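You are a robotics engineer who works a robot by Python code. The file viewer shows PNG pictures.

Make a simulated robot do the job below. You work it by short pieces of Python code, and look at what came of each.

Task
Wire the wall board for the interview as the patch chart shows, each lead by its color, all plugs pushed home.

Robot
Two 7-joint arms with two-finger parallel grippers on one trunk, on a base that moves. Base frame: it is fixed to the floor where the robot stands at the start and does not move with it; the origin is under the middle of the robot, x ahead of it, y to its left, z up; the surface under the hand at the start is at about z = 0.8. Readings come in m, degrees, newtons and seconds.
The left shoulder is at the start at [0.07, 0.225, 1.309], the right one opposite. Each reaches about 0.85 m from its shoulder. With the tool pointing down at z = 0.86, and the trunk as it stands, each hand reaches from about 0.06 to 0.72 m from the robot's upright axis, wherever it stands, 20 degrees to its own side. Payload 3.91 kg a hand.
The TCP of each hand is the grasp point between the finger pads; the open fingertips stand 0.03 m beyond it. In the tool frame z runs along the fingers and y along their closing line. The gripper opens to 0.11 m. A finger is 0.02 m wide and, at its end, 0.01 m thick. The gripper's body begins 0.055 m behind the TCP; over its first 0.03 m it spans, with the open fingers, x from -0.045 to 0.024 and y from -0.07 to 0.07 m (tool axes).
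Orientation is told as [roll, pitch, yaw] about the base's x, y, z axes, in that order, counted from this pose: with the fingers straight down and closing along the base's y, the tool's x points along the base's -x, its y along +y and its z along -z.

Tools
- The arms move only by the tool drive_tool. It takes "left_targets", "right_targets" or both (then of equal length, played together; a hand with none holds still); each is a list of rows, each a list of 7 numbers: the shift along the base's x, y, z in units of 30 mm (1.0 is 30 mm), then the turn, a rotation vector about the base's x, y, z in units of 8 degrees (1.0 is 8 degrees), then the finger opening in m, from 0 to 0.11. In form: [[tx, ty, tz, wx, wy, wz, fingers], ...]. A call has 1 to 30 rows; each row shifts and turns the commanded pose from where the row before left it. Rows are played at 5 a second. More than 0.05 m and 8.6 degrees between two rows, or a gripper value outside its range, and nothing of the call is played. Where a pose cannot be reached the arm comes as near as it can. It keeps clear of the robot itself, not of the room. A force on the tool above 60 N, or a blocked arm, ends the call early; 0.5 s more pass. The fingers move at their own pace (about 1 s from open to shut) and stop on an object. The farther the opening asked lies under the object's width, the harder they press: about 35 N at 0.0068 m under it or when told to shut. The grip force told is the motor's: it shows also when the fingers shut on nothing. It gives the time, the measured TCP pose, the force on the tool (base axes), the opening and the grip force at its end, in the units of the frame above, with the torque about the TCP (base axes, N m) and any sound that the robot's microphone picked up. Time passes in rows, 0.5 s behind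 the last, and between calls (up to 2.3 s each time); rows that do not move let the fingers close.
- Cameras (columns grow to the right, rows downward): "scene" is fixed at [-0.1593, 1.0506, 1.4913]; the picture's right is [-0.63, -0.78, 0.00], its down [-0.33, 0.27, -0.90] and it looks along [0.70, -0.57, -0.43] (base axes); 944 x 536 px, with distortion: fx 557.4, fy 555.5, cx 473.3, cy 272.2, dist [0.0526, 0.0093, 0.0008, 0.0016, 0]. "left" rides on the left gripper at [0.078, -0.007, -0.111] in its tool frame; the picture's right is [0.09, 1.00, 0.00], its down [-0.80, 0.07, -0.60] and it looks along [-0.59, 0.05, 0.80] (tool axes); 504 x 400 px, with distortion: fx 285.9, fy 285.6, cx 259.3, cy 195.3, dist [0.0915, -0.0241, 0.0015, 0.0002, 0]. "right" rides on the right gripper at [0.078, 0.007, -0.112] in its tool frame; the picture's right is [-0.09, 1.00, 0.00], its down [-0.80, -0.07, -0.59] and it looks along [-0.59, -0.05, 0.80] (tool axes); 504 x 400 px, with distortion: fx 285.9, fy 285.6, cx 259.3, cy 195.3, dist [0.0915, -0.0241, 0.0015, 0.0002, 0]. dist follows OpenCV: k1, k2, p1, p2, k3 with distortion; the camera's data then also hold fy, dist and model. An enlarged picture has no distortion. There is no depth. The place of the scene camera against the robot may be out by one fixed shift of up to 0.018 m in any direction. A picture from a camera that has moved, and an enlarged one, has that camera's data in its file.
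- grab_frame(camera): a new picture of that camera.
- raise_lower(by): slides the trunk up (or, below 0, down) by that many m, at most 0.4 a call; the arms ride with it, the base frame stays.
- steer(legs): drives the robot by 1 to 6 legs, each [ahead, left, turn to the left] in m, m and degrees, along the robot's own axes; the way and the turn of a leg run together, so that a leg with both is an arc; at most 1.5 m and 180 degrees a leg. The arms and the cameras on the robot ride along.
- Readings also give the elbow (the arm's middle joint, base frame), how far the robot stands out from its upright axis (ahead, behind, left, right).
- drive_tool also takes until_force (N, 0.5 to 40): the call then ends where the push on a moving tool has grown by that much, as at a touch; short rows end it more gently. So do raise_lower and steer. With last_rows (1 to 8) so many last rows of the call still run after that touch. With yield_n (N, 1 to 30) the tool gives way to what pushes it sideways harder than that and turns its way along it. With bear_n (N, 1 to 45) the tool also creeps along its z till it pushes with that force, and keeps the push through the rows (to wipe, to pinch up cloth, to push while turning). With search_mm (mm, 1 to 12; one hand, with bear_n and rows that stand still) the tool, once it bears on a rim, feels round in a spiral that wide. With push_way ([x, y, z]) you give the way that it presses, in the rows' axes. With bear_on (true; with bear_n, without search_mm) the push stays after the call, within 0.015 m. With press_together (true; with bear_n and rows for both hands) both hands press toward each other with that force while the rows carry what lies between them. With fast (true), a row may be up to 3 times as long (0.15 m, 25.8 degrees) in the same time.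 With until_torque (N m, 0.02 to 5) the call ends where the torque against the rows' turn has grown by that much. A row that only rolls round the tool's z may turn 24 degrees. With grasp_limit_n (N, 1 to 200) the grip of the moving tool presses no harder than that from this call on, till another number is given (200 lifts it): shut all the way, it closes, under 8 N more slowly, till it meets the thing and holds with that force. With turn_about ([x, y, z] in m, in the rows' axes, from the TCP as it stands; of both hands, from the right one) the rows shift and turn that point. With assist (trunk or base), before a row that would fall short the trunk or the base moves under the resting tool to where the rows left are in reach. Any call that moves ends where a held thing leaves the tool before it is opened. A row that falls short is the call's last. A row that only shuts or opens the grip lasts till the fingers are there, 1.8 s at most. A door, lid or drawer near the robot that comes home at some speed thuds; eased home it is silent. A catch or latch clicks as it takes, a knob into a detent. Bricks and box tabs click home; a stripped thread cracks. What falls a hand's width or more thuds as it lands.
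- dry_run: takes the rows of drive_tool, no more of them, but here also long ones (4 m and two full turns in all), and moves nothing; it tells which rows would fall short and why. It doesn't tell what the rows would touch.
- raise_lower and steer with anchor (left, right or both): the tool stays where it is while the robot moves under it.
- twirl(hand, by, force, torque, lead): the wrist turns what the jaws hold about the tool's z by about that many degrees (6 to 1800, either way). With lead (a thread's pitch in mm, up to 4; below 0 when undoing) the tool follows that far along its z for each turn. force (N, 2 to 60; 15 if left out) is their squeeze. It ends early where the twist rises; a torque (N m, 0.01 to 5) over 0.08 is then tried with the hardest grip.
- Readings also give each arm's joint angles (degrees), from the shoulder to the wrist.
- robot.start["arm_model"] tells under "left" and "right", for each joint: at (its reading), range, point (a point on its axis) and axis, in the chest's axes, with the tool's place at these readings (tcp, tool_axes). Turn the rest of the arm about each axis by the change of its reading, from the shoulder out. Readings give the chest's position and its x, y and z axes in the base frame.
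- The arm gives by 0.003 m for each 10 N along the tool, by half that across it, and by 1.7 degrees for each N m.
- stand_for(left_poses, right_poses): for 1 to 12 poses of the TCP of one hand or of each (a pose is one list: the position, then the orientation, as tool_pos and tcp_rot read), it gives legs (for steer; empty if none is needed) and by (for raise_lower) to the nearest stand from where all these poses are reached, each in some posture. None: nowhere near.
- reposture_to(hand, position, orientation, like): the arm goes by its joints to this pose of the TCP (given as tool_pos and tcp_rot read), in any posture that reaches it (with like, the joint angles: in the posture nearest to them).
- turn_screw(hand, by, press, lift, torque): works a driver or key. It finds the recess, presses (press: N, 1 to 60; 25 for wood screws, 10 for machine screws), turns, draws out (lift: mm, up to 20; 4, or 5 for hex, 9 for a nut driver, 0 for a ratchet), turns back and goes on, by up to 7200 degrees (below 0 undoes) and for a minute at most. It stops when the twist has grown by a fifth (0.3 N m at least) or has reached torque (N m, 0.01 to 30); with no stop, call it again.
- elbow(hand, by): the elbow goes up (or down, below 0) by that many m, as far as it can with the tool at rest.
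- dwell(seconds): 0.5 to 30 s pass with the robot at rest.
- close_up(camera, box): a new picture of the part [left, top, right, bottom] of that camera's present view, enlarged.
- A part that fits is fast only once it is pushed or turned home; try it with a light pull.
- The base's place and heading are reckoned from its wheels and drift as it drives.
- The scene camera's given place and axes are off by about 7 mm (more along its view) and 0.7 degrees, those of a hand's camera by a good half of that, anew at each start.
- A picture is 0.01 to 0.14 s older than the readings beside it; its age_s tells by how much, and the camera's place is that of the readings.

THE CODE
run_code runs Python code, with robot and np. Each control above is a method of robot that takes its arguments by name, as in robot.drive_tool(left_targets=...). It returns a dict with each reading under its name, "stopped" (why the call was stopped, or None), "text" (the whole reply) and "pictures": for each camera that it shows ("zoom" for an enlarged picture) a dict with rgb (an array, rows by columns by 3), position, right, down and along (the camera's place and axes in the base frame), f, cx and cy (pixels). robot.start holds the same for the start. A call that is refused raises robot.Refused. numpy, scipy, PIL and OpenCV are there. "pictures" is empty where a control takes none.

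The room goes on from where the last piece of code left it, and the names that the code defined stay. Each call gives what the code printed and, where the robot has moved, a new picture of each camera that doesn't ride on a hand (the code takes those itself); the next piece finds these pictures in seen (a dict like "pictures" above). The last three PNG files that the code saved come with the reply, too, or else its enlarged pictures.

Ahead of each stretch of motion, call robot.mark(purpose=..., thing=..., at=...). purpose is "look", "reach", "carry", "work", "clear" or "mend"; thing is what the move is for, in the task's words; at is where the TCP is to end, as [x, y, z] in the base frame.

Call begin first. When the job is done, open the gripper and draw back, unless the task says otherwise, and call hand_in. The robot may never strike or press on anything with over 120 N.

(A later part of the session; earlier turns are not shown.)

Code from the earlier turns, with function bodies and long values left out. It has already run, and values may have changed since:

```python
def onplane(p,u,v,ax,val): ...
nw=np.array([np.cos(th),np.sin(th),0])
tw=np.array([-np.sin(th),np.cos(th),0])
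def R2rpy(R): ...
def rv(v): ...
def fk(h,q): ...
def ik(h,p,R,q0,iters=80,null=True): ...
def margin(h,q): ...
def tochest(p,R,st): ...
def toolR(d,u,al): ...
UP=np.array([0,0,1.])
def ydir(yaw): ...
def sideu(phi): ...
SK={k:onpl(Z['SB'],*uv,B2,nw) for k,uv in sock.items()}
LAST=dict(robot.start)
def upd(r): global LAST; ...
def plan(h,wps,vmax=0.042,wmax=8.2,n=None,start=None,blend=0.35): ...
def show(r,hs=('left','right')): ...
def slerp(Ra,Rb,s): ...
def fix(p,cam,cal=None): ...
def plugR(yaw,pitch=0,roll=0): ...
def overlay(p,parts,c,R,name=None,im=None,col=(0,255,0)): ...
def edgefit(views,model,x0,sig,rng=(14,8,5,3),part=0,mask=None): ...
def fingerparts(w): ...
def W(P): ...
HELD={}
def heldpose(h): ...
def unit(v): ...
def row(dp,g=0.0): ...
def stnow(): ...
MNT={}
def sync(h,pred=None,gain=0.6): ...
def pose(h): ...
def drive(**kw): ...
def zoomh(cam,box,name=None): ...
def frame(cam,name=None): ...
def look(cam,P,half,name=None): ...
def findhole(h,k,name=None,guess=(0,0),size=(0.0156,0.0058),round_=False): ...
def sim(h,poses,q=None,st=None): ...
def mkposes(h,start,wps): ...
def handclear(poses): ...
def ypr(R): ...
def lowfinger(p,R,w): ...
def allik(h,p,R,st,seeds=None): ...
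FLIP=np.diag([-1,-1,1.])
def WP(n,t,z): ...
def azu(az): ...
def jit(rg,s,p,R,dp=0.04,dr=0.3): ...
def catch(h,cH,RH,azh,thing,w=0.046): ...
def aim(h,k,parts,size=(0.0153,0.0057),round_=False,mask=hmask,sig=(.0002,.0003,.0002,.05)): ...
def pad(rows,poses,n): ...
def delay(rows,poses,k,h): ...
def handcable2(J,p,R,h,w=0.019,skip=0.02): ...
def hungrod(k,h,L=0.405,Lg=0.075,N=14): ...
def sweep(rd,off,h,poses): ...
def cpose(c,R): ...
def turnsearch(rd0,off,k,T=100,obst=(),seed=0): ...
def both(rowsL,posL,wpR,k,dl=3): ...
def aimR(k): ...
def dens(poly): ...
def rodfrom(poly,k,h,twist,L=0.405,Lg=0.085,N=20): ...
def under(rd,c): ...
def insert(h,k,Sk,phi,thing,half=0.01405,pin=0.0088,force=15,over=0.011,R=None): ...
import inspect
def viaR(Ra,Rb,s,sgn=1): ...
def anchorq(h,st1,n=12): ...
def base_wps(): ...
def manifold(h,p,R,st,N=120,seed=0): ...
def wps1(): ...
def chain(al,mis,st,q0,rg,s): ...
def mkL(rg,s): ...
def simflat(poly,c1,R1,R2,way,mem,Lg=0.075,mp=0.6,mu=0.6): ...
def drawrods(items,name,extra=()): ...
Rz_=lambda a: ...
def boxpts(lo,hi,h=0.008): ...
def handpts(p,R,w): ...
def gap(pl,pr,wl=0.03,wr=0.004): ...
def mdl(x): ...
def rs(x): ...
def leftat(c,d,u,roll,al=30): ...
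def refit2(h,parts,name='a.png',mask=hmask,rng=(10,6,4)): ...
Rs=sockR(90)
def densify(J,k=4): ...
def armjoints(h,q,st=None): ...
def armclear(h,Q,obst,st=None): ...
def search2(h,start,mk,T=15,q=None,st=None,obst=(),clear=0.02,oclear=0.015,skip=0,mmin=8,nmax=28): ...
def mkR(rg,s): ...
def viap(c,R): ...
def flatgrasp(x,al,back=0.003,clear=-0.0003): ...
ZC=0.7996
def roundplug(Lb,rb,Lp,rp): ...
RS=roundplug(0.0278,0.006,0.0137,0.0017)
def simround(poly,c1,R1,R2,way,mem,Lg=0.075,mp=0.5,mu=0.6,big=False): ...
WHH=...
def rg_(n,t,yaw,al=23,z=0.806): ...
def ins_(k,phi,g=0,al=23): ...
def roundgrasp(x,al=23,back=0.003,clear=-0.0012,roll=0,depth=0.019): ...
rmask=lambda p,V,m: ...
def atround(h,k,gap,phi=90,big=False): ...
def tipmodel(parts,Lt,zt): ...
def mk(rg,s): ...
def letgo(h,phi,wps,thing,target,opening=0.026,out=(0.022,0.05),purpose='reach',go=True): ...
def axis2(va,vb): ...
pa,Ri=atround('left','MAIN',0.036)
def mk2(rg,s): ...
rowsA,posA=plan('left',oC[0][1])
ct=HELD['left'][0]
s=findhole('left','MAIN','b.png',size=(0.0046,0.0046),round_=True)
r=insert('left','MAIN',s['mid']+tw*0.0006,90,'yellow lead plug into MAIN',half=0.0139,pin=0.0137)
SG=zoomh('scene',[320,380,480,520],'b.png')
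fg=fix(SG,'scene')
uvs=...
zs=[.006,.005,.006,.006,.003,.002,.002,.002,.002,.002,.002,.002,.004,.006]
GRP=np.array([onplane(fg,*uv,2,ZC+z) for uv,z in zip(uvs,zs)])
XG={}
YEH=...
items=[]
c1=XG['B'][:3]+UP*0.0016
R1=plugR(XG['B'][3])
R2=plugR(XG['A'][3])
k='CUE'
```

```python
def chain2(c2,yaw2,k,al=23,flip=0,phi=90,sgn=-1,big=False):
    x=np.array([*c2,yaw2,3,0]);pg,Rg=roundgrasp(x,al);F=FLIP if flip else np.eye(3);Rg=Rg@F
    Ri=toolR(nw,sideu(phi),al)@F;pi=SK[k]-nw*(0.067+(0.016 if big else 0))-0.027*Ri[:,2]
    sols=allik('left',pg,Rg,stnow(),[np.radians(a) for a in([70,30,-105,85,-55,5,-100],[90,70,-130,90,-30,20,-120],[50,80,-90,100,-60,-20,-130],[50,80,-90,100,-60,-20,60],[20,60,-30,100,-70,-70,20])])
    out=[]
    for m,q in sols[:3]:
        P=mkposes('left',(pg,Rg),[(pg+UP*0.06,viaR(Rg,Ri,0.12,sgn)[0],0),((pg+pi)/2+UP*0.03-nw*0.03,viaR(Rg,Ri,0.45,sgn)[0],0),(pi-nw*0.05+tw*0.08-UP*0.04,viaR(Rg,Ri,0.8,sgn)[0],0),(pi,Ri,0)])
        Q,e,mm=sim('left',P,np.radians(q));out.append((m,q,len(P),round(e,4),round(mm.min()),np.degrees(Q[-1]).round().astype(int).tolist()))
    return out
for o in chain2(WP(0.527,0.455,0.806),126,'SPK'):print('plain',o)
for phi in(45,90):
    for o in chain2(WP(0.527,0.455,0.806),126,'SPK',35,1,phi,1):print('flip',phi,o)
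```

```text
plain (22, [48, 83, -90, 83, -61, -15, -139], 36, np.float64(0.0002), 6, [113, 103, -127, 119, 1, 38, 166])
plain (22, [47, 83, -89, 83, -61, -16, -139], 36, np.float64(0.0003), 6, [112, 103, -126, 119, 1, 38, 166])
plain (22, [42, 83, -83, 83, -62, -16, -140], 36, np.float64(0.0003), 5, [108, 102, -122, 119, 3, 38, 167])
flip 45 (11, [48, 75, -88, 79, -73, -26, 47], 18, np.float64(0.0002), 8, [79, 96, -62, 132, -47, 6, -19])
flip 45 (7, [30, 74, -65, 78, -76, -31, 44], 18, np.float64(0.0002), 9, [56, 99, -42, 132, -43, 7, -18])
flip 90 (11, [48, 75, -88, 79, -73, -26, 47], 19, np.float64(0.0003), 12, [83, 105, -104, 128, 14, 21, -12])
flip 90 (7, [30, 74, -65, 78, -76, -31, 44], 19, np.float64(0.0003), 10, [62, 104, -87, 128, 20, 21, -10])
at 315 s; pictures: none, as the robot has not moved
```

```python
xG=XG['B'].copy();dG=ydir(xG[3]);pg,Rg=roundgrasp(xG,23,back=0.0025,clear=-0.0004);pre=pg+UP*0.04+dG*0.008
tp,tR=pose('left');st0=(tp-nw*0.023+tw*0.05,tR)
def mk(rg,s):
    a=jit(rg,s,WP(0.60,0.36,0.99),slerp(tR,Rg,0.45),0.03,0.25)
    return [(a[0],a[1],0.03),(pre,Rg,0.03)]
oL=search2('left',st0,mk,T=12,obst=[YEH],oclear=0.02,nmax=26,mmin=12)
r=letgo('left',90,oL[0][1],('yellow lead plug','green lead plug'),pg)
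if r:
    pl=look('left',xG[:3],55);ps=look('scene',xG[:3],20);fl,fs=fix(pl,'left'),fix(ps,'scene');look('scene',WP(0.7,0.05,1.0),70,'c.png')
    m_=lambda x:(RS,np.r_[x[:2],ZC+0.006],plugR(x[2]))
    x,e,n=edgefit([fl],m_,xG[[0,1,3]],np.array([.003,.003,4]),rng=(24,14,8,5,3));print(x,xG,e,n);overlay(fl,*m_(x),'a.png');overlay(fs,*m_(x),'b.png')
```

```text
229 tried; score n err margin room cable q
-21.0 18 0.0002 0.7 0.039 0.128 [  79.   75. -145.   43.  -39.   62.  -13.]
-21.7 18 0.0003 0.0 0.038 0.126 [  79.   75. -144.   43.  -40.   62.  -13.]
-23.4 18 0.0011 0.0 0.037 0.127 [  73.   75. -136.   40.  -46.   61.  -19.]
19 0.0002 1.0 every row is in reach {'boxes': (0.037, 0)}
stopped: None t 320.7
left [0.4833, 0.5538, 0.9009] [-13.4, -29.4, -70.0] F [0.7, 0.4, 0.4] M [-0.03, 0.0, 0.02] w 0.0295 0.1 q [-64.9, 109.3, -13.0, 59.4, -1.4, 69.4, 40.5] el [0.3571, 0.4505, 1.3245]
  >> left hand out of reach, approached as far as the arm can: row 16 (row 16: joint 1 at its end (1 is at the shoulder); short by 0.015 m and 5.0 degrees) | left joints allow a turn about the tool's z of: [220.0, -140.0]
numpy/_core/fromnumeric.py:3860: RuntimeWarning: Mean of empty slice.
  return _methods._mean(a, axis=axis, dtype=dtype,
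numpy/_core/_methods.py:144: RuntimeWarning: invalid value encountered in scalar divide
  ret = ret.dtype.type(ret / rcount)
[  0.4601   0.5986 -91.5237] [  0.4601   0.5986   0.8056 -91.5237   0.       0.    ] nan 0
at 321 s; pictures: scene, c.png, a.png, b.png
```

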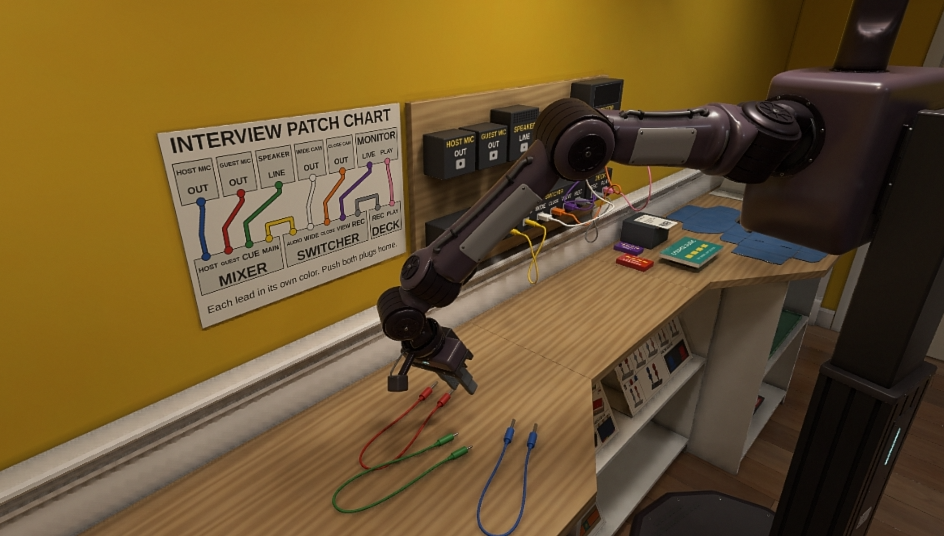

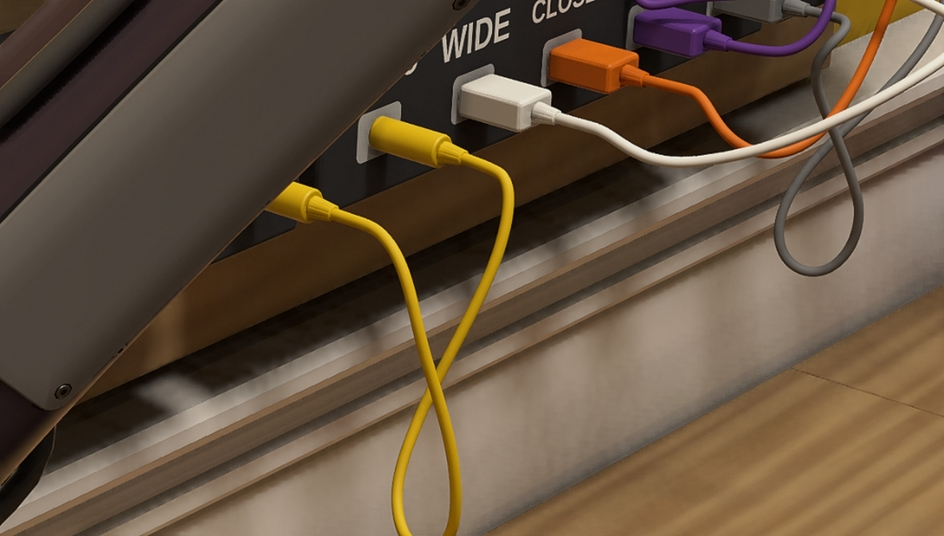

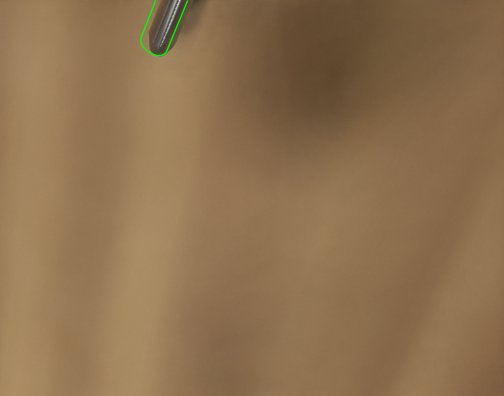

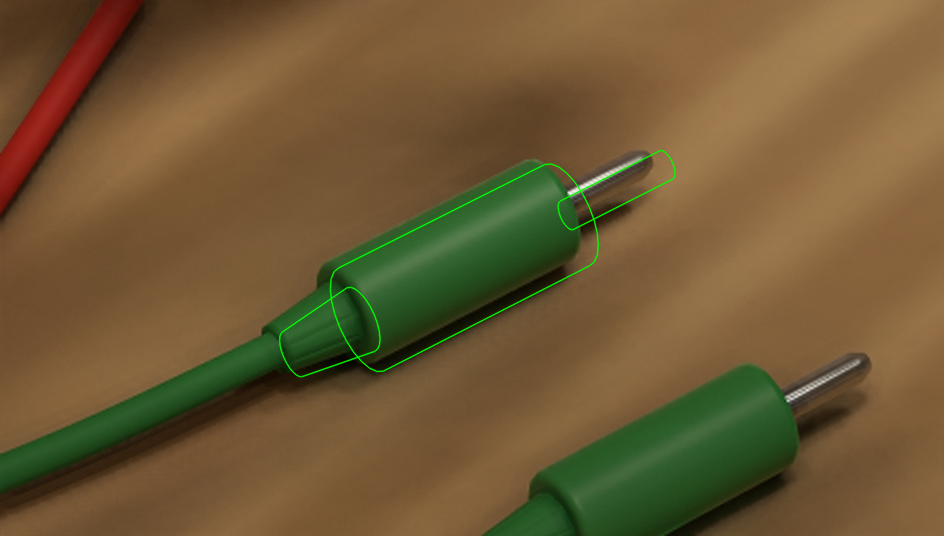

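```python
print(r['text']);tp,tR=pose('left');print(tp,R2rpy(tR))
rows,poses=plan('left',[(pre,Rg,0.03),(pg,Rg,0.03)]);print(robot.dry_run(left_targets=rows)['text']);Q,e,m=sim('left',poses);print(e,np.degrees(Q).round())
for nm,(p,R) in(('now',(tp,tR)),('grasp',(pg,Rg))):
    M=manifold('left',p,R,stnow(),150);M=M[np.argsort(M[:,0])];print(nm);
    for q in M[::max(1,len(M)//12)]:print('  ',q.round(),armjoints('left',np.radians(q))[3].round(2))
```

```text
time_s: 320.7
left_tool_pos: [0.4833, 0.5538, 0.9009]
left_tcp_rot: [-13.4, -29.4, -70.0]
left_contact_force: [0.7, 0.4, 0.4]
left_moment: [-0.03, 0.0, 0.02]
left_grip_width: 0.0295
left_gripper_force: 0.1
left_joint angles: [-64.9, 109.3, -13.0, 59.4, -1.4, 69.4, 40.5]
left_elbow: [0.3571, 0.4505, 1.3245]
left hand out of reach, approached as far as the arm can: row 16 (row 16: joint 1 at its end (1 is at the shoulder); short by 0.015 m and 5.0 degrees)
right_tool_pos: [0.4858, -0.4251, 0.9885]
right_tcp_rot: [19.2, 21.4, -103.9]
right_contact_force: [-0.1, 0.0, -0.5]
right_moment: [0.02, 0.0, 0.02]
right_grip_width: 0.0305
right_gripper_force: 0.0
right_joint angles: [109.4, 116.3, -123.1, 129.9, -56.7, -5.1, -155.6]
right_elbow: [0.099, -0.5475, 1.2571]
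left joints allow a turn about the tool's z of: [220.0, -140.0]
trunk travel left (down, up): [-0.802, 0.138]
robot x, y, heading: [0.1663, -0.0537, -2.9]
stands out: [0.378, 0.265, 0.783, 0.569]
chest position: [0.1665, -0.0494, 1.3044]
chest axes: [[0.9985, -0.054, -0.0019], [0.054, 0.9985, -0.0008], [0.0019, 0.0007, 1.0]]
[0.4835 0.5544 0.901 ] [-13.4772 -29.4554 -70.0313]
left hand would fall short: row 2, 3, 4, 5 (row 2: joint 1 at its end (1 is at the shoulder); short by 0.022 m and 7.0 degrees; another posture of the arm reaches the last pose; with assist the robot looks for a place from which the rows are in reach)
0.07047784778961555 [[-66. 108.  -8.  59. -13.  68.  27.]
 [-66. 107.  -9.  58. -13.  65.  21.]
 [-66. 106.  -9.  58. -13.  63.  15.]
 [-66. 105.  -9.  58. -13.  62.  13.]
 [-66. 105.  -9.  59. -13.  62.  11.]]
now
   [  45.   67. -139.   17.   84.   81.  117.] [0.34 0.44 1.2 ]
   [  67.   64. -127.   24.  -80.   71.  -28.] [0.39 0.43 1.24]
   [  67.   64. -127.   25.  -80.   71.  -28.] [0.39 0.43 1.24]
   [  67.   64. -127.   25.  -80.   71.  -28.] [0.39 0.43 1.24]
   [  67.   64. -127.   25.  -80.   71.  -28.] [0.39 0.43 1.24]
   [  67.   64. -127.   25.  -80.   71.  -27.] [0.39 0.43 1.24]
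   [  67.   64. -127.   25.  -80.   71.  -27.] [0.39 0.43 1.24]
   [  67.   64. -127.   25.  -80.   71.  -27.] [0.39 0.43 1.24]
   [  67.   64. -127.   25.  -80.   71.  -27.] [0.38 0.43 1.24]
   [  67.   64. -127.   25.  -80.   71.  -27.] [0.38 0.43 1.24]
   [  67.   64. -127.   25.  -80.   71.  -27.] [0.38 0.43 1.24]
   [  67.   64. -127.   25.  -79.   71.  -27.] [0.38 0.43 1.24]
   [  67.   64. -127.   25.  -79.   71.  -27.] [0.38 0.43 1.24]
   [  67.   64. -127.   25.  -79.   71.  -27.] [0.38 0.43 1.24]
   [  67.   64. -127.   25.  -79.   71.  -27.] [0.38 0.43 1.24]
   [  68.   66. -127.   28.  -78.   69.  -25.] [0.38 0.43 1.24]
   [  69.   66. -127.   29.  -77.   69.  -24.] [0.38 0.43 1.25]
   [  71.   67. -128.   31.  -75.   68.  -22.] [0.38 0.43 1.25]
   [  72.   68. -129.   33.  -73.   68.  -20.] [0.37 0.44 1.25]
   [  84.   72. -142.   43.  -60.   67.   -7.] [0.36 0.45 1.28]
   [  87.   73. -147.   45.  -56.   67.   -4.] [0.36 0.45 1.28]
   [  87.   73. -147.   45.  -56.   67.   -4.] [0.36 0.45 1.28]
   [  87.   73. -147.   45.  -56.   67.   -4.] [0.36 0.45 1.28]
grasp
   [  19.   48.   75.   20.  -47.  -94. -119.] [0.32 0.4  1.13]
   [  20.   53.   70.   11.  -51.  -88. -115.] [0.32 0.42 1.15]
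   [  21.   54.   68.    9.  -52.  -86. -114.] [0.32 0.42 1.16]
   [  23.   58.   63.    2.  -51.  -82. -115.] [0.32 0.43 1.18]
   [ 25.  40.  60.  30.  37. -99. 167.] [0.36 0.37 1.11]
   [ 35.  48.  59.  11.  51. -88. 153.] [0.37 0.4  1.16]
   [ 40.  53.  60.   2.  51. -82. 153.] [0.37 0.41 1.18]
   [  44.   67. -145.   21.   46.   68.   60.] [0.33 0.44 1.2 ]
   [  47.   60. -118.   13.  -51.   72.  -27.] [0.37 0.42 1.19]
   [  47.   61. -118.   15.  -51.   71.  -26.] [0.37 0.42 1.19]
   [  48.   62. -118.   16.  -50.   70.  -25.] [0.37 0.42 1.19]
   [  49.   63. -118.   18.  -49.   69.  -24.] [0.37 0.42 1.2 ]
   [  55.   68. -125.   29.  -38.   66.  -14.] [0.35 0.44 1.22]
   [  64.   72. -142.   38.  -15.   66.    6.] [0.35 0.45 1.25]
at 321 s; pictures: scene
```

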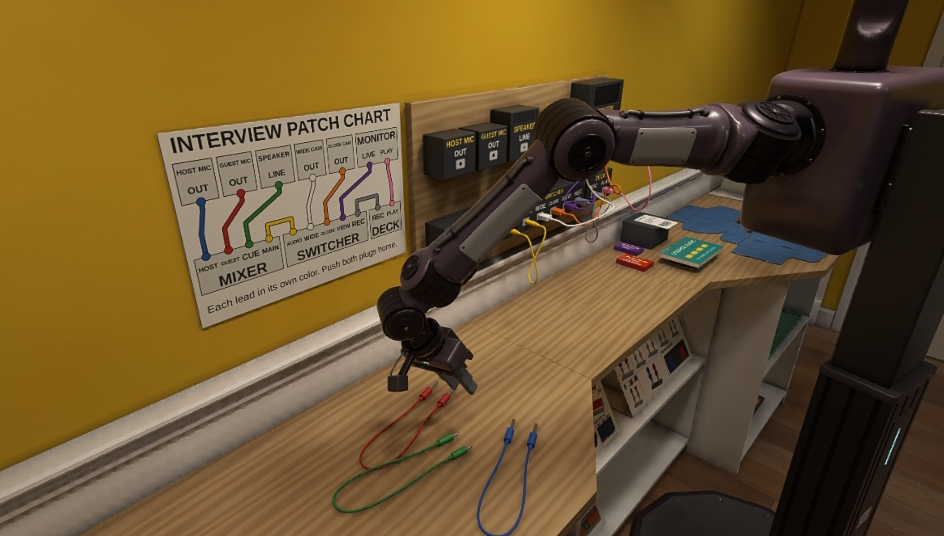

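```python
def goodq(p,R,st,seeds):
    pc,Rc=tochest(p,R,st);best_=None
    for s in seeds:
        q,e=ik('left',pc,Rc,s,25,null=False)
        if e>0.002:continue
        d=np.degrees(q);sc=min(margin('left',q),80-d[1]+10,d[3]-25,85-abs(d[5])+5)
        if best_ is None or sc>best_[0]:best_=(int(sc),d.round().astype(int).tolist())
    return best_ or(-9,None)
rg=np.random.default_rng(0)
sP=[np.radians([j1,60,-j1-50,70,-30,20,j7]) for j1 in(20,45,70,90) for j7 in(20,)];sI=[np.radians([j1,45,-j1-20,105,-15,15,125]) for j1 in(-20,5,30)];sF=[np.radians([j1,60,-j1-30,115,-15,15,-30]) for j1 in(-10,20,50)]
def fl_(pr):return pr[0],pr[1]@FLIP
T2={'grn':(rg_(0.55,0.518,-92),sP),'red':(rg_(0.629,0.444,-68),sP),'blu':(rg_(0.475,0.436,-54),sP),'g2':(fl_(rg_(0.527,0.455,126,38)),sP),'r2':(fl_(rg_(0.62,0.5,115,38)),sP),'b2':(fl_(rg_(0.46,0.47,150,38)),sP)}
for k in('CUE','HOST'):T2[k]=(ins_(k,90,0.06),sI)
for k in('SPK','HOSTMIC'):T2[k]=(fl_(ins_(k,90,0.07,38)),sF)
print(list(T2));x0,y0,h0,z0=stnow()
for dt,dn,dh,dz in((0,0,0,0),(0.12,0,0,0),(0.12,0,20,0),(0.2,-0.03,20,0),(0.2,-0.03,35,0),(0.2,-0.03,20,0.08),(0.25,-0.06,20,0),(0.25,-0.06,35,0),(0.3,-0.1,20,0),(0.15,0,35,0)):
    b=np.array([x0,y0,0])+tw*dt+nw*dn;st=(b[0],b[1],h0+dh,z0+dz)
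    print((dt,dn,dh,dz),round(0.757*b[0]+0.653*b[1],3),[goodq(p,R,st,sd_)[0] for (p,R),sd_ in T2.values()])
```

```text
['grn', 'red', 'blu', 'g2', 'r2', 'b2', 'CUE', 'HOST', 'SPK', 'HOSTMIC']
(0, 0, 0, 0) 0.094 [8, 16, -9, 12, 17, 10, 27, 12, 9, 5]
(0.12, 0, 0, 0) 0.157 [7, 10, -11, 7, 9, 7, 35, 28, 5, 8]
(0.12, 0, 20, 0) 0.157 [22, 29, 11, 4, 9, 3, 46, 38, 21, 22]
(0.2, -0.03, 20, 0) 0.173 [23, 33, 20, 0, 5, 0, 48, 44, 31, 29]
(0.2, -0.03, 35, 0) 0.173 [16, 18, 34, -9, -22, -9, 39, 37, 39, 43]
(0.2, -0.03, 20, 0.08) 0.173 [19, 20, 29, 6, -22, 4, 47, 39, 36, 35]
(0.25, -0.06, 20, 0) 0.174 [24, 34, 28, -9, -23, 0, 46, 44, 41, 34]
(0.25, -0.06, 35, 0) 0.174 [13, 8, 36, -23, -9, -9, 29, 31, 28, 48]
(0.3, -0.1, 20, 0) 0.166 [26, 23, 37, -9, -18, -9, 39, 41, 36, 43]
(0.15, 0, 35, 0) 0.172 [16, 18, 32, 0, -23, 0, 46, 37, 35, 40]
at 321 s; pictures: none, as the robot has not moved
```

```python
sP2=[np.radians([j1,j2,j3,90,j5,-20,j7]) for j1,j2,j3 in((40,70,-80),(70,70,-110),(100,70,-135)) for j5,j7 in((-60,50),)]
sP3=[np.radians([j1,j2,j3,90,-55,-10,-130]) for j1,j2,j3 in((40,70,-80),(70,70,-110),(100,70,-135))]
for dt,dn,dh,dz in((0,0,0,0),(0.06,0,12,0),(0.12,0,12,0),(0.12,0,20,0),(0.12,-0.06,15,0),(0.12,0,15,0.1)):
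    b=np.array([x0,y0,0])+tw*dt+nw*dn;st=(b[0],b[1],h0+dh,z0+dz);print((dt,dn,dh,dz),[goodq(*T2[k][0],st,T2[k][1])[0] for k in('grn','red','blu','CUE','HOST','SPK','HOSTMIC')])
    for nm,a in(('g2',(0.527,0.455,126)),('r2',(0.62,0.5,115)),('b2',(0.46,0.47,150))):
        print('    ',nm,[allik('left',*fl_(rg_(*a,al)),st,sP2)[:1] for al in(25,36)],allik('left',*rg_(*a,23),st,sP3)[:1])
```

```text
(0, 0, 0, 0) [8, 16, -9, 27, 12, 9, 5]
     g2 [[(17, [46, 81, -87, 83, -66, -21, 44])], [(8, [54, 72, -96, 78, -76, -27, 52])]] [(19, [49, 82, -91, 84, -64, -18, -137])]
     r2 [[(19, [52, 70, -87, 60, -64, -19, 20])], [(14, [53, 64, -88, 57, -69, -30, 25])]] [(15, [65, 70, -107, 61, -60, -10, -156])]
     b2 [[(17, [41, 85, -86, 83, -67, -10, 63])], [(6, [52, 76, -97, 75, -78, -14, 67])]] [(19, [40, 87, -86, 84, -64, -9, -118])]
(0.06, 0, 12, 0) [12, 27, 0, 35, 26, 14, 20]
     g2 [[(8, [67, 59, -103, 82, -76, -23, 54])], [(2, [72, 47, -116, 75, -81, -21, 63])]] [(11, [69, 61, -106, 83, -73, -21, -127])]
     r2 [[(12, [65, 50, -95, 57, -71, -23, 26])], [(7, [64, 42, -98, 51, -77, -31, 32])]] [(17, [74, 49, -113, 60, -66, -12, -148])]
     b2 [[(7, [65, 66, -103, 84, -77, -15, 72])], [(2, [72, 53, -118, 75, -82, -9, 78])]] [(9, [65, 68, -103, 86, -75, -15, -108])]
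(0.12, 0, 12, 0) [24, 28, 0, 41, 31, 14, 15]
     g2 [[(6, [72, 52, -110, 86, -77, -20, 66])], [(2, [76, 39, -123, 79, -82, -15, 74])]] [(8, [72, 54, -110, 88, -75, -20, -116])]
     r2 [[(9, [68, 46, -101, 64, -75, -22, 38])], [(4, [69, 36, -108, 57, -80, -25, 45])]] [(13, [74, 46, -111, 66, -70, -15, -140])]
     b2 [[(6, [69, 61, -109, 91, -78, -14, 84])], [(2, [76, 47, -123, 81, -82, -5, 89])]] [(7, [68, 63, -107, 92, -77, -15, -97])]
(0.12, 0, 20, 0) [22, 29, 11, 46, 38, 21, 22]
     g2 [[(6, [75, 39, -114, 79, -77, -17, 64])], [(1, [77, 26, -124, 71, -82, -12, 70])]] [(8, [76, 41, -115, 81, -75, -16, -117])]
     r2 [[(8, [70, 32, -102, 53, -75, -22, 33])], [(3, [67, 23, -101, 43, -81, -31, 35])]] [(14, [76, 32, -115, 57, -70, -11, -142])]
     b2 [[(6, [75, 48, -115, 85, -78, -10, 83])], [(2, [78, 34, -126, 74, -82, -1, 87])]] [(7, [75, 50, -114, 86, -76, -11, -97])]
(0.12, -0.06, 15, 0) [14, 21, 13, 47, 35, 29, 22]
     g2 [[(6, [74, 39, -111, 68, -77, -14, 58])], [(1, [74, 26, -119, 57, -83, -11, 62])]] [(9, [76, 40, -114, 70, -75, -12, -122])]
     r2 [[(10, [67, 27, -94, 33, -74, -23, 21])], [(14, [55, 22, -55, 27, -69, -66, 3])]] [(15, [74, 26, -118, 39, -68, -2, -147])]
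     b2 [[(6, [75, 46, -114, 75, -78, -6, 80])], [(1, [76, 33, -125, 62, -83, 3, 81])]] [(7, [75, 49, -113, 77, -76, -7, -101])]
(0.12, 0, 15, 0.1) [12, 18, 19, 45, 28, 25, 21]
     g2 [[(14, [52, 40, -94, 62, -70, -29, 50])], [(6, [53, 28, -99, 49, -77, -31, 55])]] [(18, [57, 40, -104, 65, -66, -23, -127])]
     r2 [[(23, [47, 30, -70, 35, -61, -41, 8])], [(26, [44, 23, -60, 29, -54, -60, -2])]] [(25, [62, 27, -116, 38, -58, -7, -146])]
     b2 [[(13, [51, 47, -97, 67, -71, -20, 72])], [(5, [55, 33, -107, 52, -78, -13, 75])]] [(16, [52, 48, -100, 70, -68, -18, -107])]
at 321 s; pictures: none, as the robot has not moved
```

```python
M=manifold('left',pre,Rg,stnow(),120);M=M[(M[:,2]<-100)&(M[:,0]>40)];M=M[np.argsort(M[:,0])];print(M[::max(1,len(M)//8)].round())
q0=np.radians(LAST['left_joint angles']);st=stnow();Rb=rv([0,0,np.radians(st[2])])
def fkw(q):p,R,_,_=fk('left',q);return Rb@p+[st[0],st[1],st[3]],Rb@R
for seed_ in([55,68,-122,36,-42,62,-14],[66,72,-134,46,-28,60,-2]):
    q1,e=ik('left',*tochest(pre,Rg,st),np.radians(seed_),30,null=False);print(np.degrees(q1).round(),e)
    P=[fkw(q0+(q1-q0)*s) for s in np.linspace(0,1,11)];print([W(p).round(2).tolist() for p,R in P],handclear(P))
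```

```text
[[  55.   66. -111.   18.  -72.   61.  -45.]
 [  55.   66. -111.   19.  -72.   61.  -44.]
 [  55.   66. -111.   19.  -72.   60.  -44.]
 [  55.   66. -111.   20.  -72.   60.  -44.]
 [  55.   66. -111.   20.  -72.   60.  -44.]
 [  55.   67. -111.   20.  -71.   60.  -43.]
 [  55.   67. -111.   21.  -71.   60.  -43.]
 [  57.   69. -112.   25.  -68.   58.  -40.]
 [  60.   72. -115.   30.  -64.   58.  -35.]
 [  62.   72. -117.   32.  -62.   58.  -33.]
 [  68.   75. -126.   37.  -55.   59.  -26.]
 [  83.   76. -147.   45.  -40.   61.  -13.]]
[  70.   75. -129.   39.  -53.   59.  -24.] 1.1651297914533628e-07
[[0.56, 0.47, 0.9], [0.55, 0.52, 0.92], [0.52, 0.56, 0.93], [0.49, 0.58, 0.92], [0.47, 0.58, 0.91], [0.46, 0.58, 0.89], [0.46, 0.57, 0.87], [0.47, 0.55, 0.85], [0.49, 0.54, 0.85], [0.52, 0.53, 0.85], [0.55, 0.52, 0.87]] {'counter': (0.079, 8), 'boxes': (0.215, 0), 'rail': (0.137, 0), 'wall': (0.161, 0)}
[  82.   76. -146.   45.  -41.   61.  -14.] 7.783717277873673e-08
[[0.56, 0.47, 0.9], [0.54, 0.52, 0.92], [0.52, 0.55, 0.93], [0.49, 0.57, 0.92], [0.47, 0.57, 0.9], [0.46, 0.57, 0.88], [0.46, 0.55, 0.86], [0.47, 0.53, 0.84], [0.49, 0.52, 0.84], [0.52, 0.52, 0.85], [0.55, 0.52, 0.87]] {'counter': (0.071, 8), 'boxes': (0.215, 0), 'rail': (0.137, 0), 'wall': (0.161, 0)}
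at 321 s; pictures: none, as the robot has not moved
```

```python
pre2=pg+UP*0.078-dG*0.005;q1,e=ik('left',*tochest(pre2,Rg,st),np.radians([74,77,-128,42,-58,58,-25]),30,null=False);print(np.degrees(q1).round(),e,handclear([fkw(q0+(q1-q0)*s) for s in np.linspace(0,1,11)]))
robot.mark(purpose='mend',thing='green lead plug',at=[float(a) for a in pre2])
r=upd(robot.reposture_to(hand='left',position=[float(a) for a in pre2],orientation=[float(a) for a in R2rpy(Rg)],like=[float(a) for a in np.degrees(q1)]));sync('left',pre2,0.6);show(r,('left',))
pl=look('left',xG[:3],48);ps=look('scene',xG[:3],20);fl,fs=fix(pl,'left'),fix(ps,'scene');frame('left','c.png')
x,e,n=edgefit([fl],m_,xG[[0,1,3]],np.array([.003,.003,4]),rng=(24,14,8,5,3));print(x,xG,e,n);overlay(fl,*m_(x),'a.png');overlay(fs,*m_(x),'b.png');
```

```text
[  78.   74. -135.   34.  -63.   62.  -33.] 1.2224690470620947e-06 {'counter': (0.097, 7), 'boxes': (0.215, 0), 'rail': (0.137, 0), 'wall': (0.161, 0)}
stopped: None t 326.0
left [0.4602, 0.6168, 0.9085] [0.0, -23.0, -91.5] F [0.2, -0.2, -0.2] M [-0.01, 0.02, 0.0] w 0.0295 0.0 q [76.5, 75.5, -131.7, 34.6, -65.4, 60.0, -35.5] el [0.3391, 0.452, 1.2727]
[  0.4604   0.5966 -91.1267] [  0.4601   0.5986   0.8056 -91.5237   0.       0.    ] 0.5146243605877999 49
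at 326 s; pictures: scene, c.png, a.png, b.png
```

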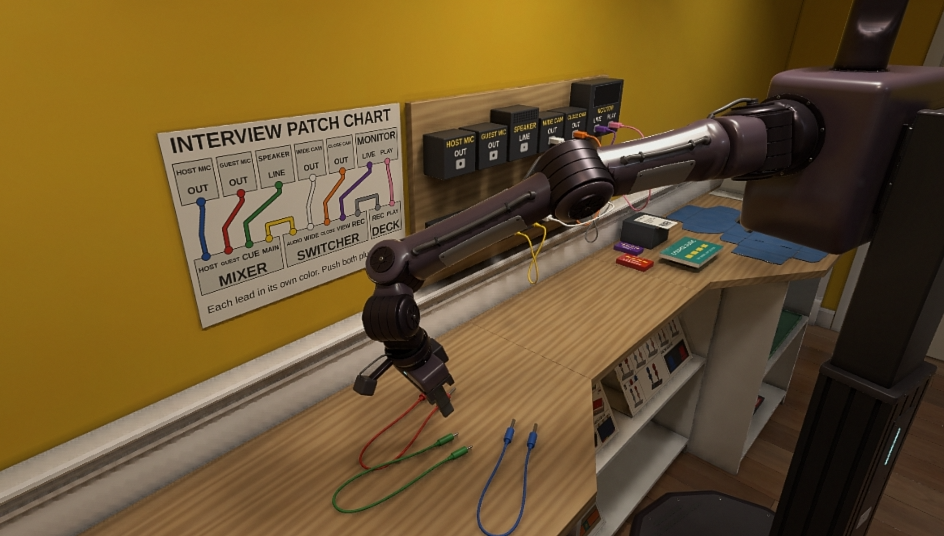

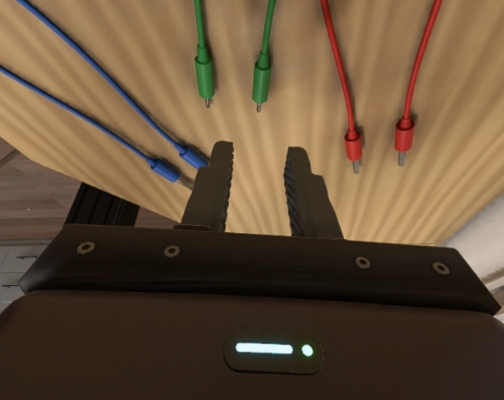

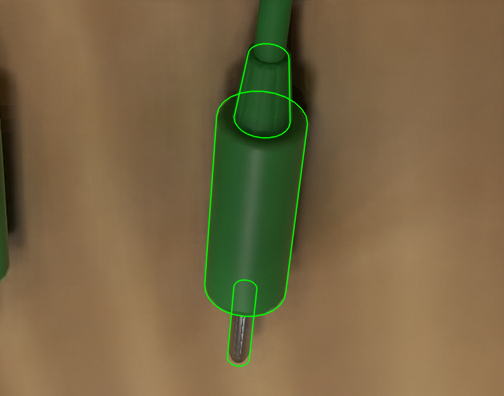

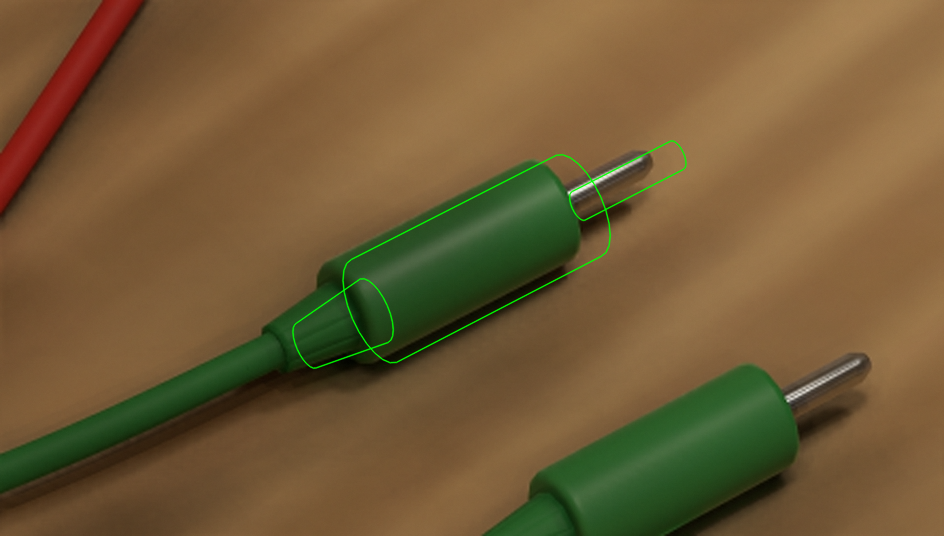

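```python
dG=ydir(x[2]);xG=np.array([*x[:2],ZC+0.006,x[2],0,0]);xG[:3]-=dG*0.0012;pg,Rg=roundgrasp(xG,23,back=0.0025,clear=-0.0002)
rows,poses=plan('left',[(pg+UP*0.02,Rg,0.028),(pg,Rg,0.026)],vmax=0.017);t=robot.dry_run(left_targets=rows)['text'];print(len(rows),t)
def inhand(h,parts,c,pit=0,rb=0.006,flip=False,name='a.png'):
    tp,tR=pose(h);xh=tR[:,0]*(1 if flip else -1);yw=np.degrees(np.arctan2(xh[1],xh[0]));dd=ydir(yw);c0=c-tR[:,1]*((c-tp)@tR[:,1])
    fl=fix(look(h,c0+dd*0.004,55),h);fs=fix(look('scene',c0,24),'scene')
    m_=lambda x:(parts,c0+dd*x[0]+tR[:,1]*x[1],plugR(yw,pit))
    x,e,n=edgefit([fl],m_,np.zeros(2),np.array([.003,.0003]),rng=(14,8,5,3),mask=lambda p,V,m:abs(V[0])>0.0135 and abs(V[1])<rb*0.8);print('in hand',x,round(e,2),n,'low finger',round(lowfinger(tp,tR,0.012)-ZC,4));overlay(fl,*m_(x),name)
    im=overlay(fs,*m_(x));overlay(fs,fingerparts(2*rb-0.0005),tp,tR,'b.png',im,(255,0,0))
    _,c,R=m_(x);d=tR.T@R[:,0];al=np.degrees(np.arctan2(d[2],abs(d[0])));HELD[h]=(tR.T@(c-tp),(toolR(np.array([1.,0,0]),UP,al)@(FLIP if flip else np.eye(3))).T);print('alpha',al,HELD[h][0]);return fl,fs
if 'every row' in t:
    robot.mark(purpose='reach',thing='green lead plug',at=[float(a) for a in pg])
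    r=drive(left_targets=rows+[row([0,0,0],0.0)]);show(r,('left',));print(pg,pose('left')[0])
    fl,fs=inhand('left',RS,xG[:3])
```

```text
7 every row is in reach
stopped: None t 328.7
left [0.4619, 0.6107, 0.832] [-0.2, -22.8, -91.4] F [-0.5, 0.7, -0.5] M [0.02, -0.02, -0.01] w 0.0107 35.6 q [52.0, 67.4, -118.9, 26.1, -45.9, 65.1, -21.2] el [0.36, 0.4347, 1.2192]
  >> left joints allow a turn about the tool's z of: [180.0, -200.0]
[0.4607 0.611  0.8307] [0.4614 0.6108 0.831 ]
in hand [0.0005 0.0003] 0.22 24 low finger -0.0
alpha 22.891844836280313 [-0.0026  0.0003  0.0286]
at 329 s; pictures: scene, a.png, b.png
```

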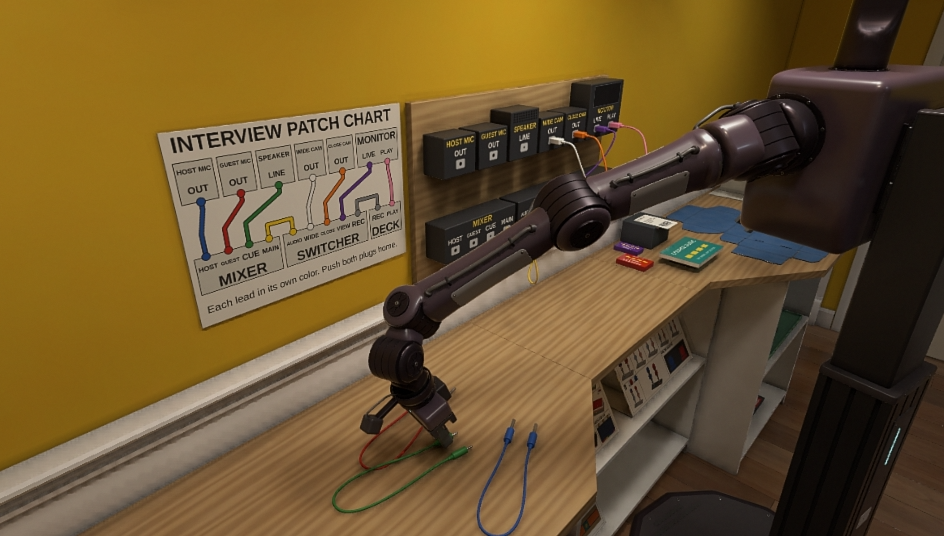

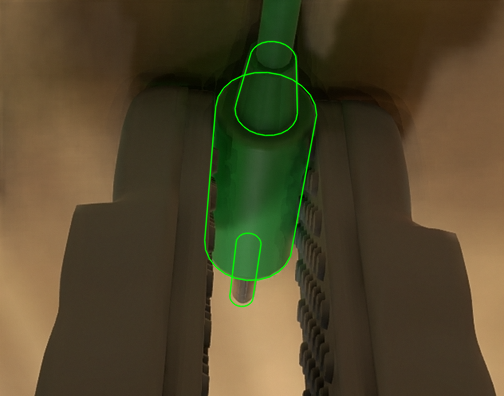

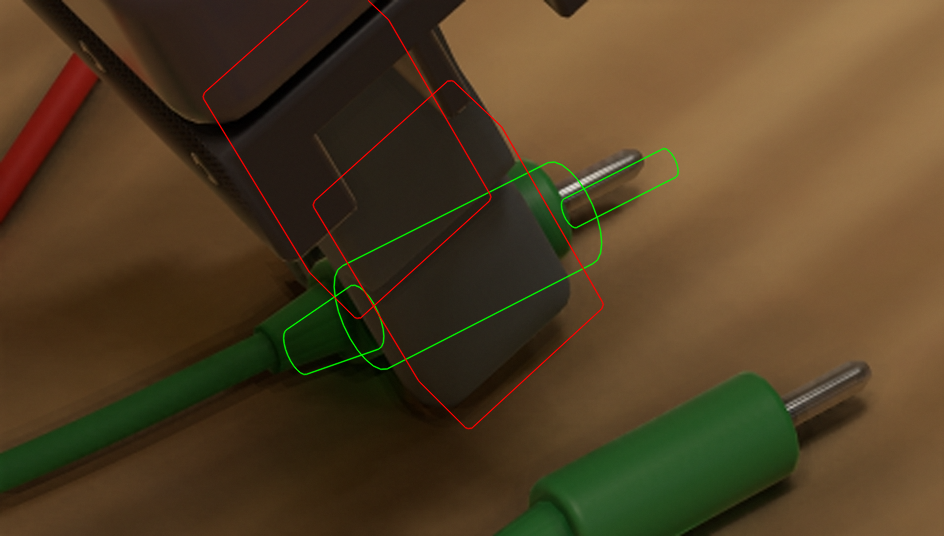

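```python
src=inspect.getsource(search2).replace("-0.5*max(0,j6-72)","-0.5*max(0,j6-72)-j2w*max(0,np.degrees(Q[:,1].max())-78)").replace("nmax=28):","nmax=28,j2w=0.6):").replace("and j6<75 and","and j6<75 and Q[:,1].max()<1.4 and").replace("np.degrees(Q[-1]).round()))","np.degrees(Q[-1]).round(),'j2max',np.degrees(Q[:,1].max()).round()))")
exec(src)
pa,Ri=atround('left','CUE',0.036);pg,Rg=pose('left');ct,Rt=HELD['left']
def mk2(rg,s):
    a=jit(rg,s,pg+UP*0.06-tw*0.02+nw*0.01,slerp(Rg,Ri,0.12),0.006,0.08);b=jit(rg,s,WP(0.62,0.36,1.0),slerp(Rg,Ri,0.6),0.015,0.3);c=jit(rg,s,pa-nw*0.012+tw*0.03,slerp(Rg,Ri,0.96),0.004,0.05)
    return [(*a,0),(*b,0),(*c,0),(pa,Ri,0)]
oC=search2('left',(pg,Rg),mk2,T=18,obst=[YEH],oclear=0.02,clear=0.03)
rowsA,posA=plan('left',oC[0][1]);print(len(rowsA),robot.dry_run(left_targets=rowsA)['text'])
for Lg,mem in((0.08,0.3),(0.095,0.7)):
    rd=simround(GRP+UP*0.0016,c1,R1,R2,[(p+R@ct+UP*0.0016,R@Rt) for p,R in posA]+[(SK['CUE']-nw*0.014,Rs)],mem,Lg=Lg,mu=0.5);c,R=rd.plug();print(W(c).round(3),ypr(R))
```

```text
231 tried; score n err margin room cable q
-26.9 18 0.0002 0.0 0.06 0.136 [ -9.  43.  25.  80. -77.  42.  99.] j2max 78.0
-27.9 18 0.0003 0.0 0.06 0.136 [ -8.  42.  26.  79. -78.  41.  99.] j2max 80.0
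-27.9 19 0.0005 0.0 0.06 0.136 [ -8.  41.  27.  79. -80.  40.  98.] j2max 80.0
18 every row is in reach
[0.531 0.462 0.806] [125.   2.  69.]
[0.532 0.447 0.807] [126.   7.  81.]
at 329 s; pictures: scene
```

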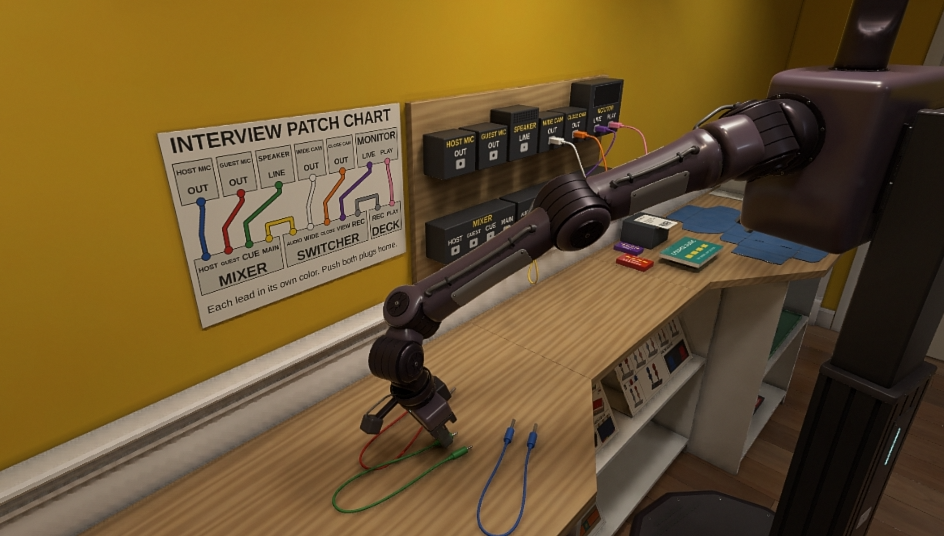

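```python
oC=search2('left',(pg,Rg),mk2,T=15,obst=[YEH],oclear=0.02,clear=0.03,j2w=0.0,mmin=11)
rowsA,posA=plan('left',oC[0][1]);Q,e,m=sim('left',posA);print(np.degrees(Q[::2]).round());print(len(rowsA),robot.dry_run(left_targets=rowsA)['text'])
```

```text
185 tried; score n err margin room cable q
-24.3 20 0.0003 0.0 0.056 0.136 [ -9.  43.  25.  80. -77.  42. 100.] j2max 92.0
-26.5 19 0.0003 0.0 0.059 0.136 [ -2.  83. -47.  88.  41.  56. 171.] j2max 91.0
-29.2 18 0.0003 0.0 0.06 0.136 [ -8.  42.  26.  79. -79.  41.  99.] j2max 80.0
[[  53.   65. -124.   22.  -46.   72.  -18.]
 [  65.   64. -136.   23.  -61.   83.  -16.]
 [  63.   86.  -88.   57.  -78.   40.    2.]
 [  66.   92.  -83.   74.  -77.   35.   31.]
 [  66.   87.  -82.   68.  -82.   45.   39.]
 [  74.   81.  -94.   62.  -83.   60.   44.]
 [  67.   78.  -90.   60.  -81.   72.   54.]
 [  36.   77.  -56.   61.  -77.   76.   69.]
 [  10.   66.  -15.   61.  -84.   68.   79.]
 [  -8.   47.   22.   76.  -79.   46.   97.]]
20 every row is in reach
at 329 s; pictures: scene
```

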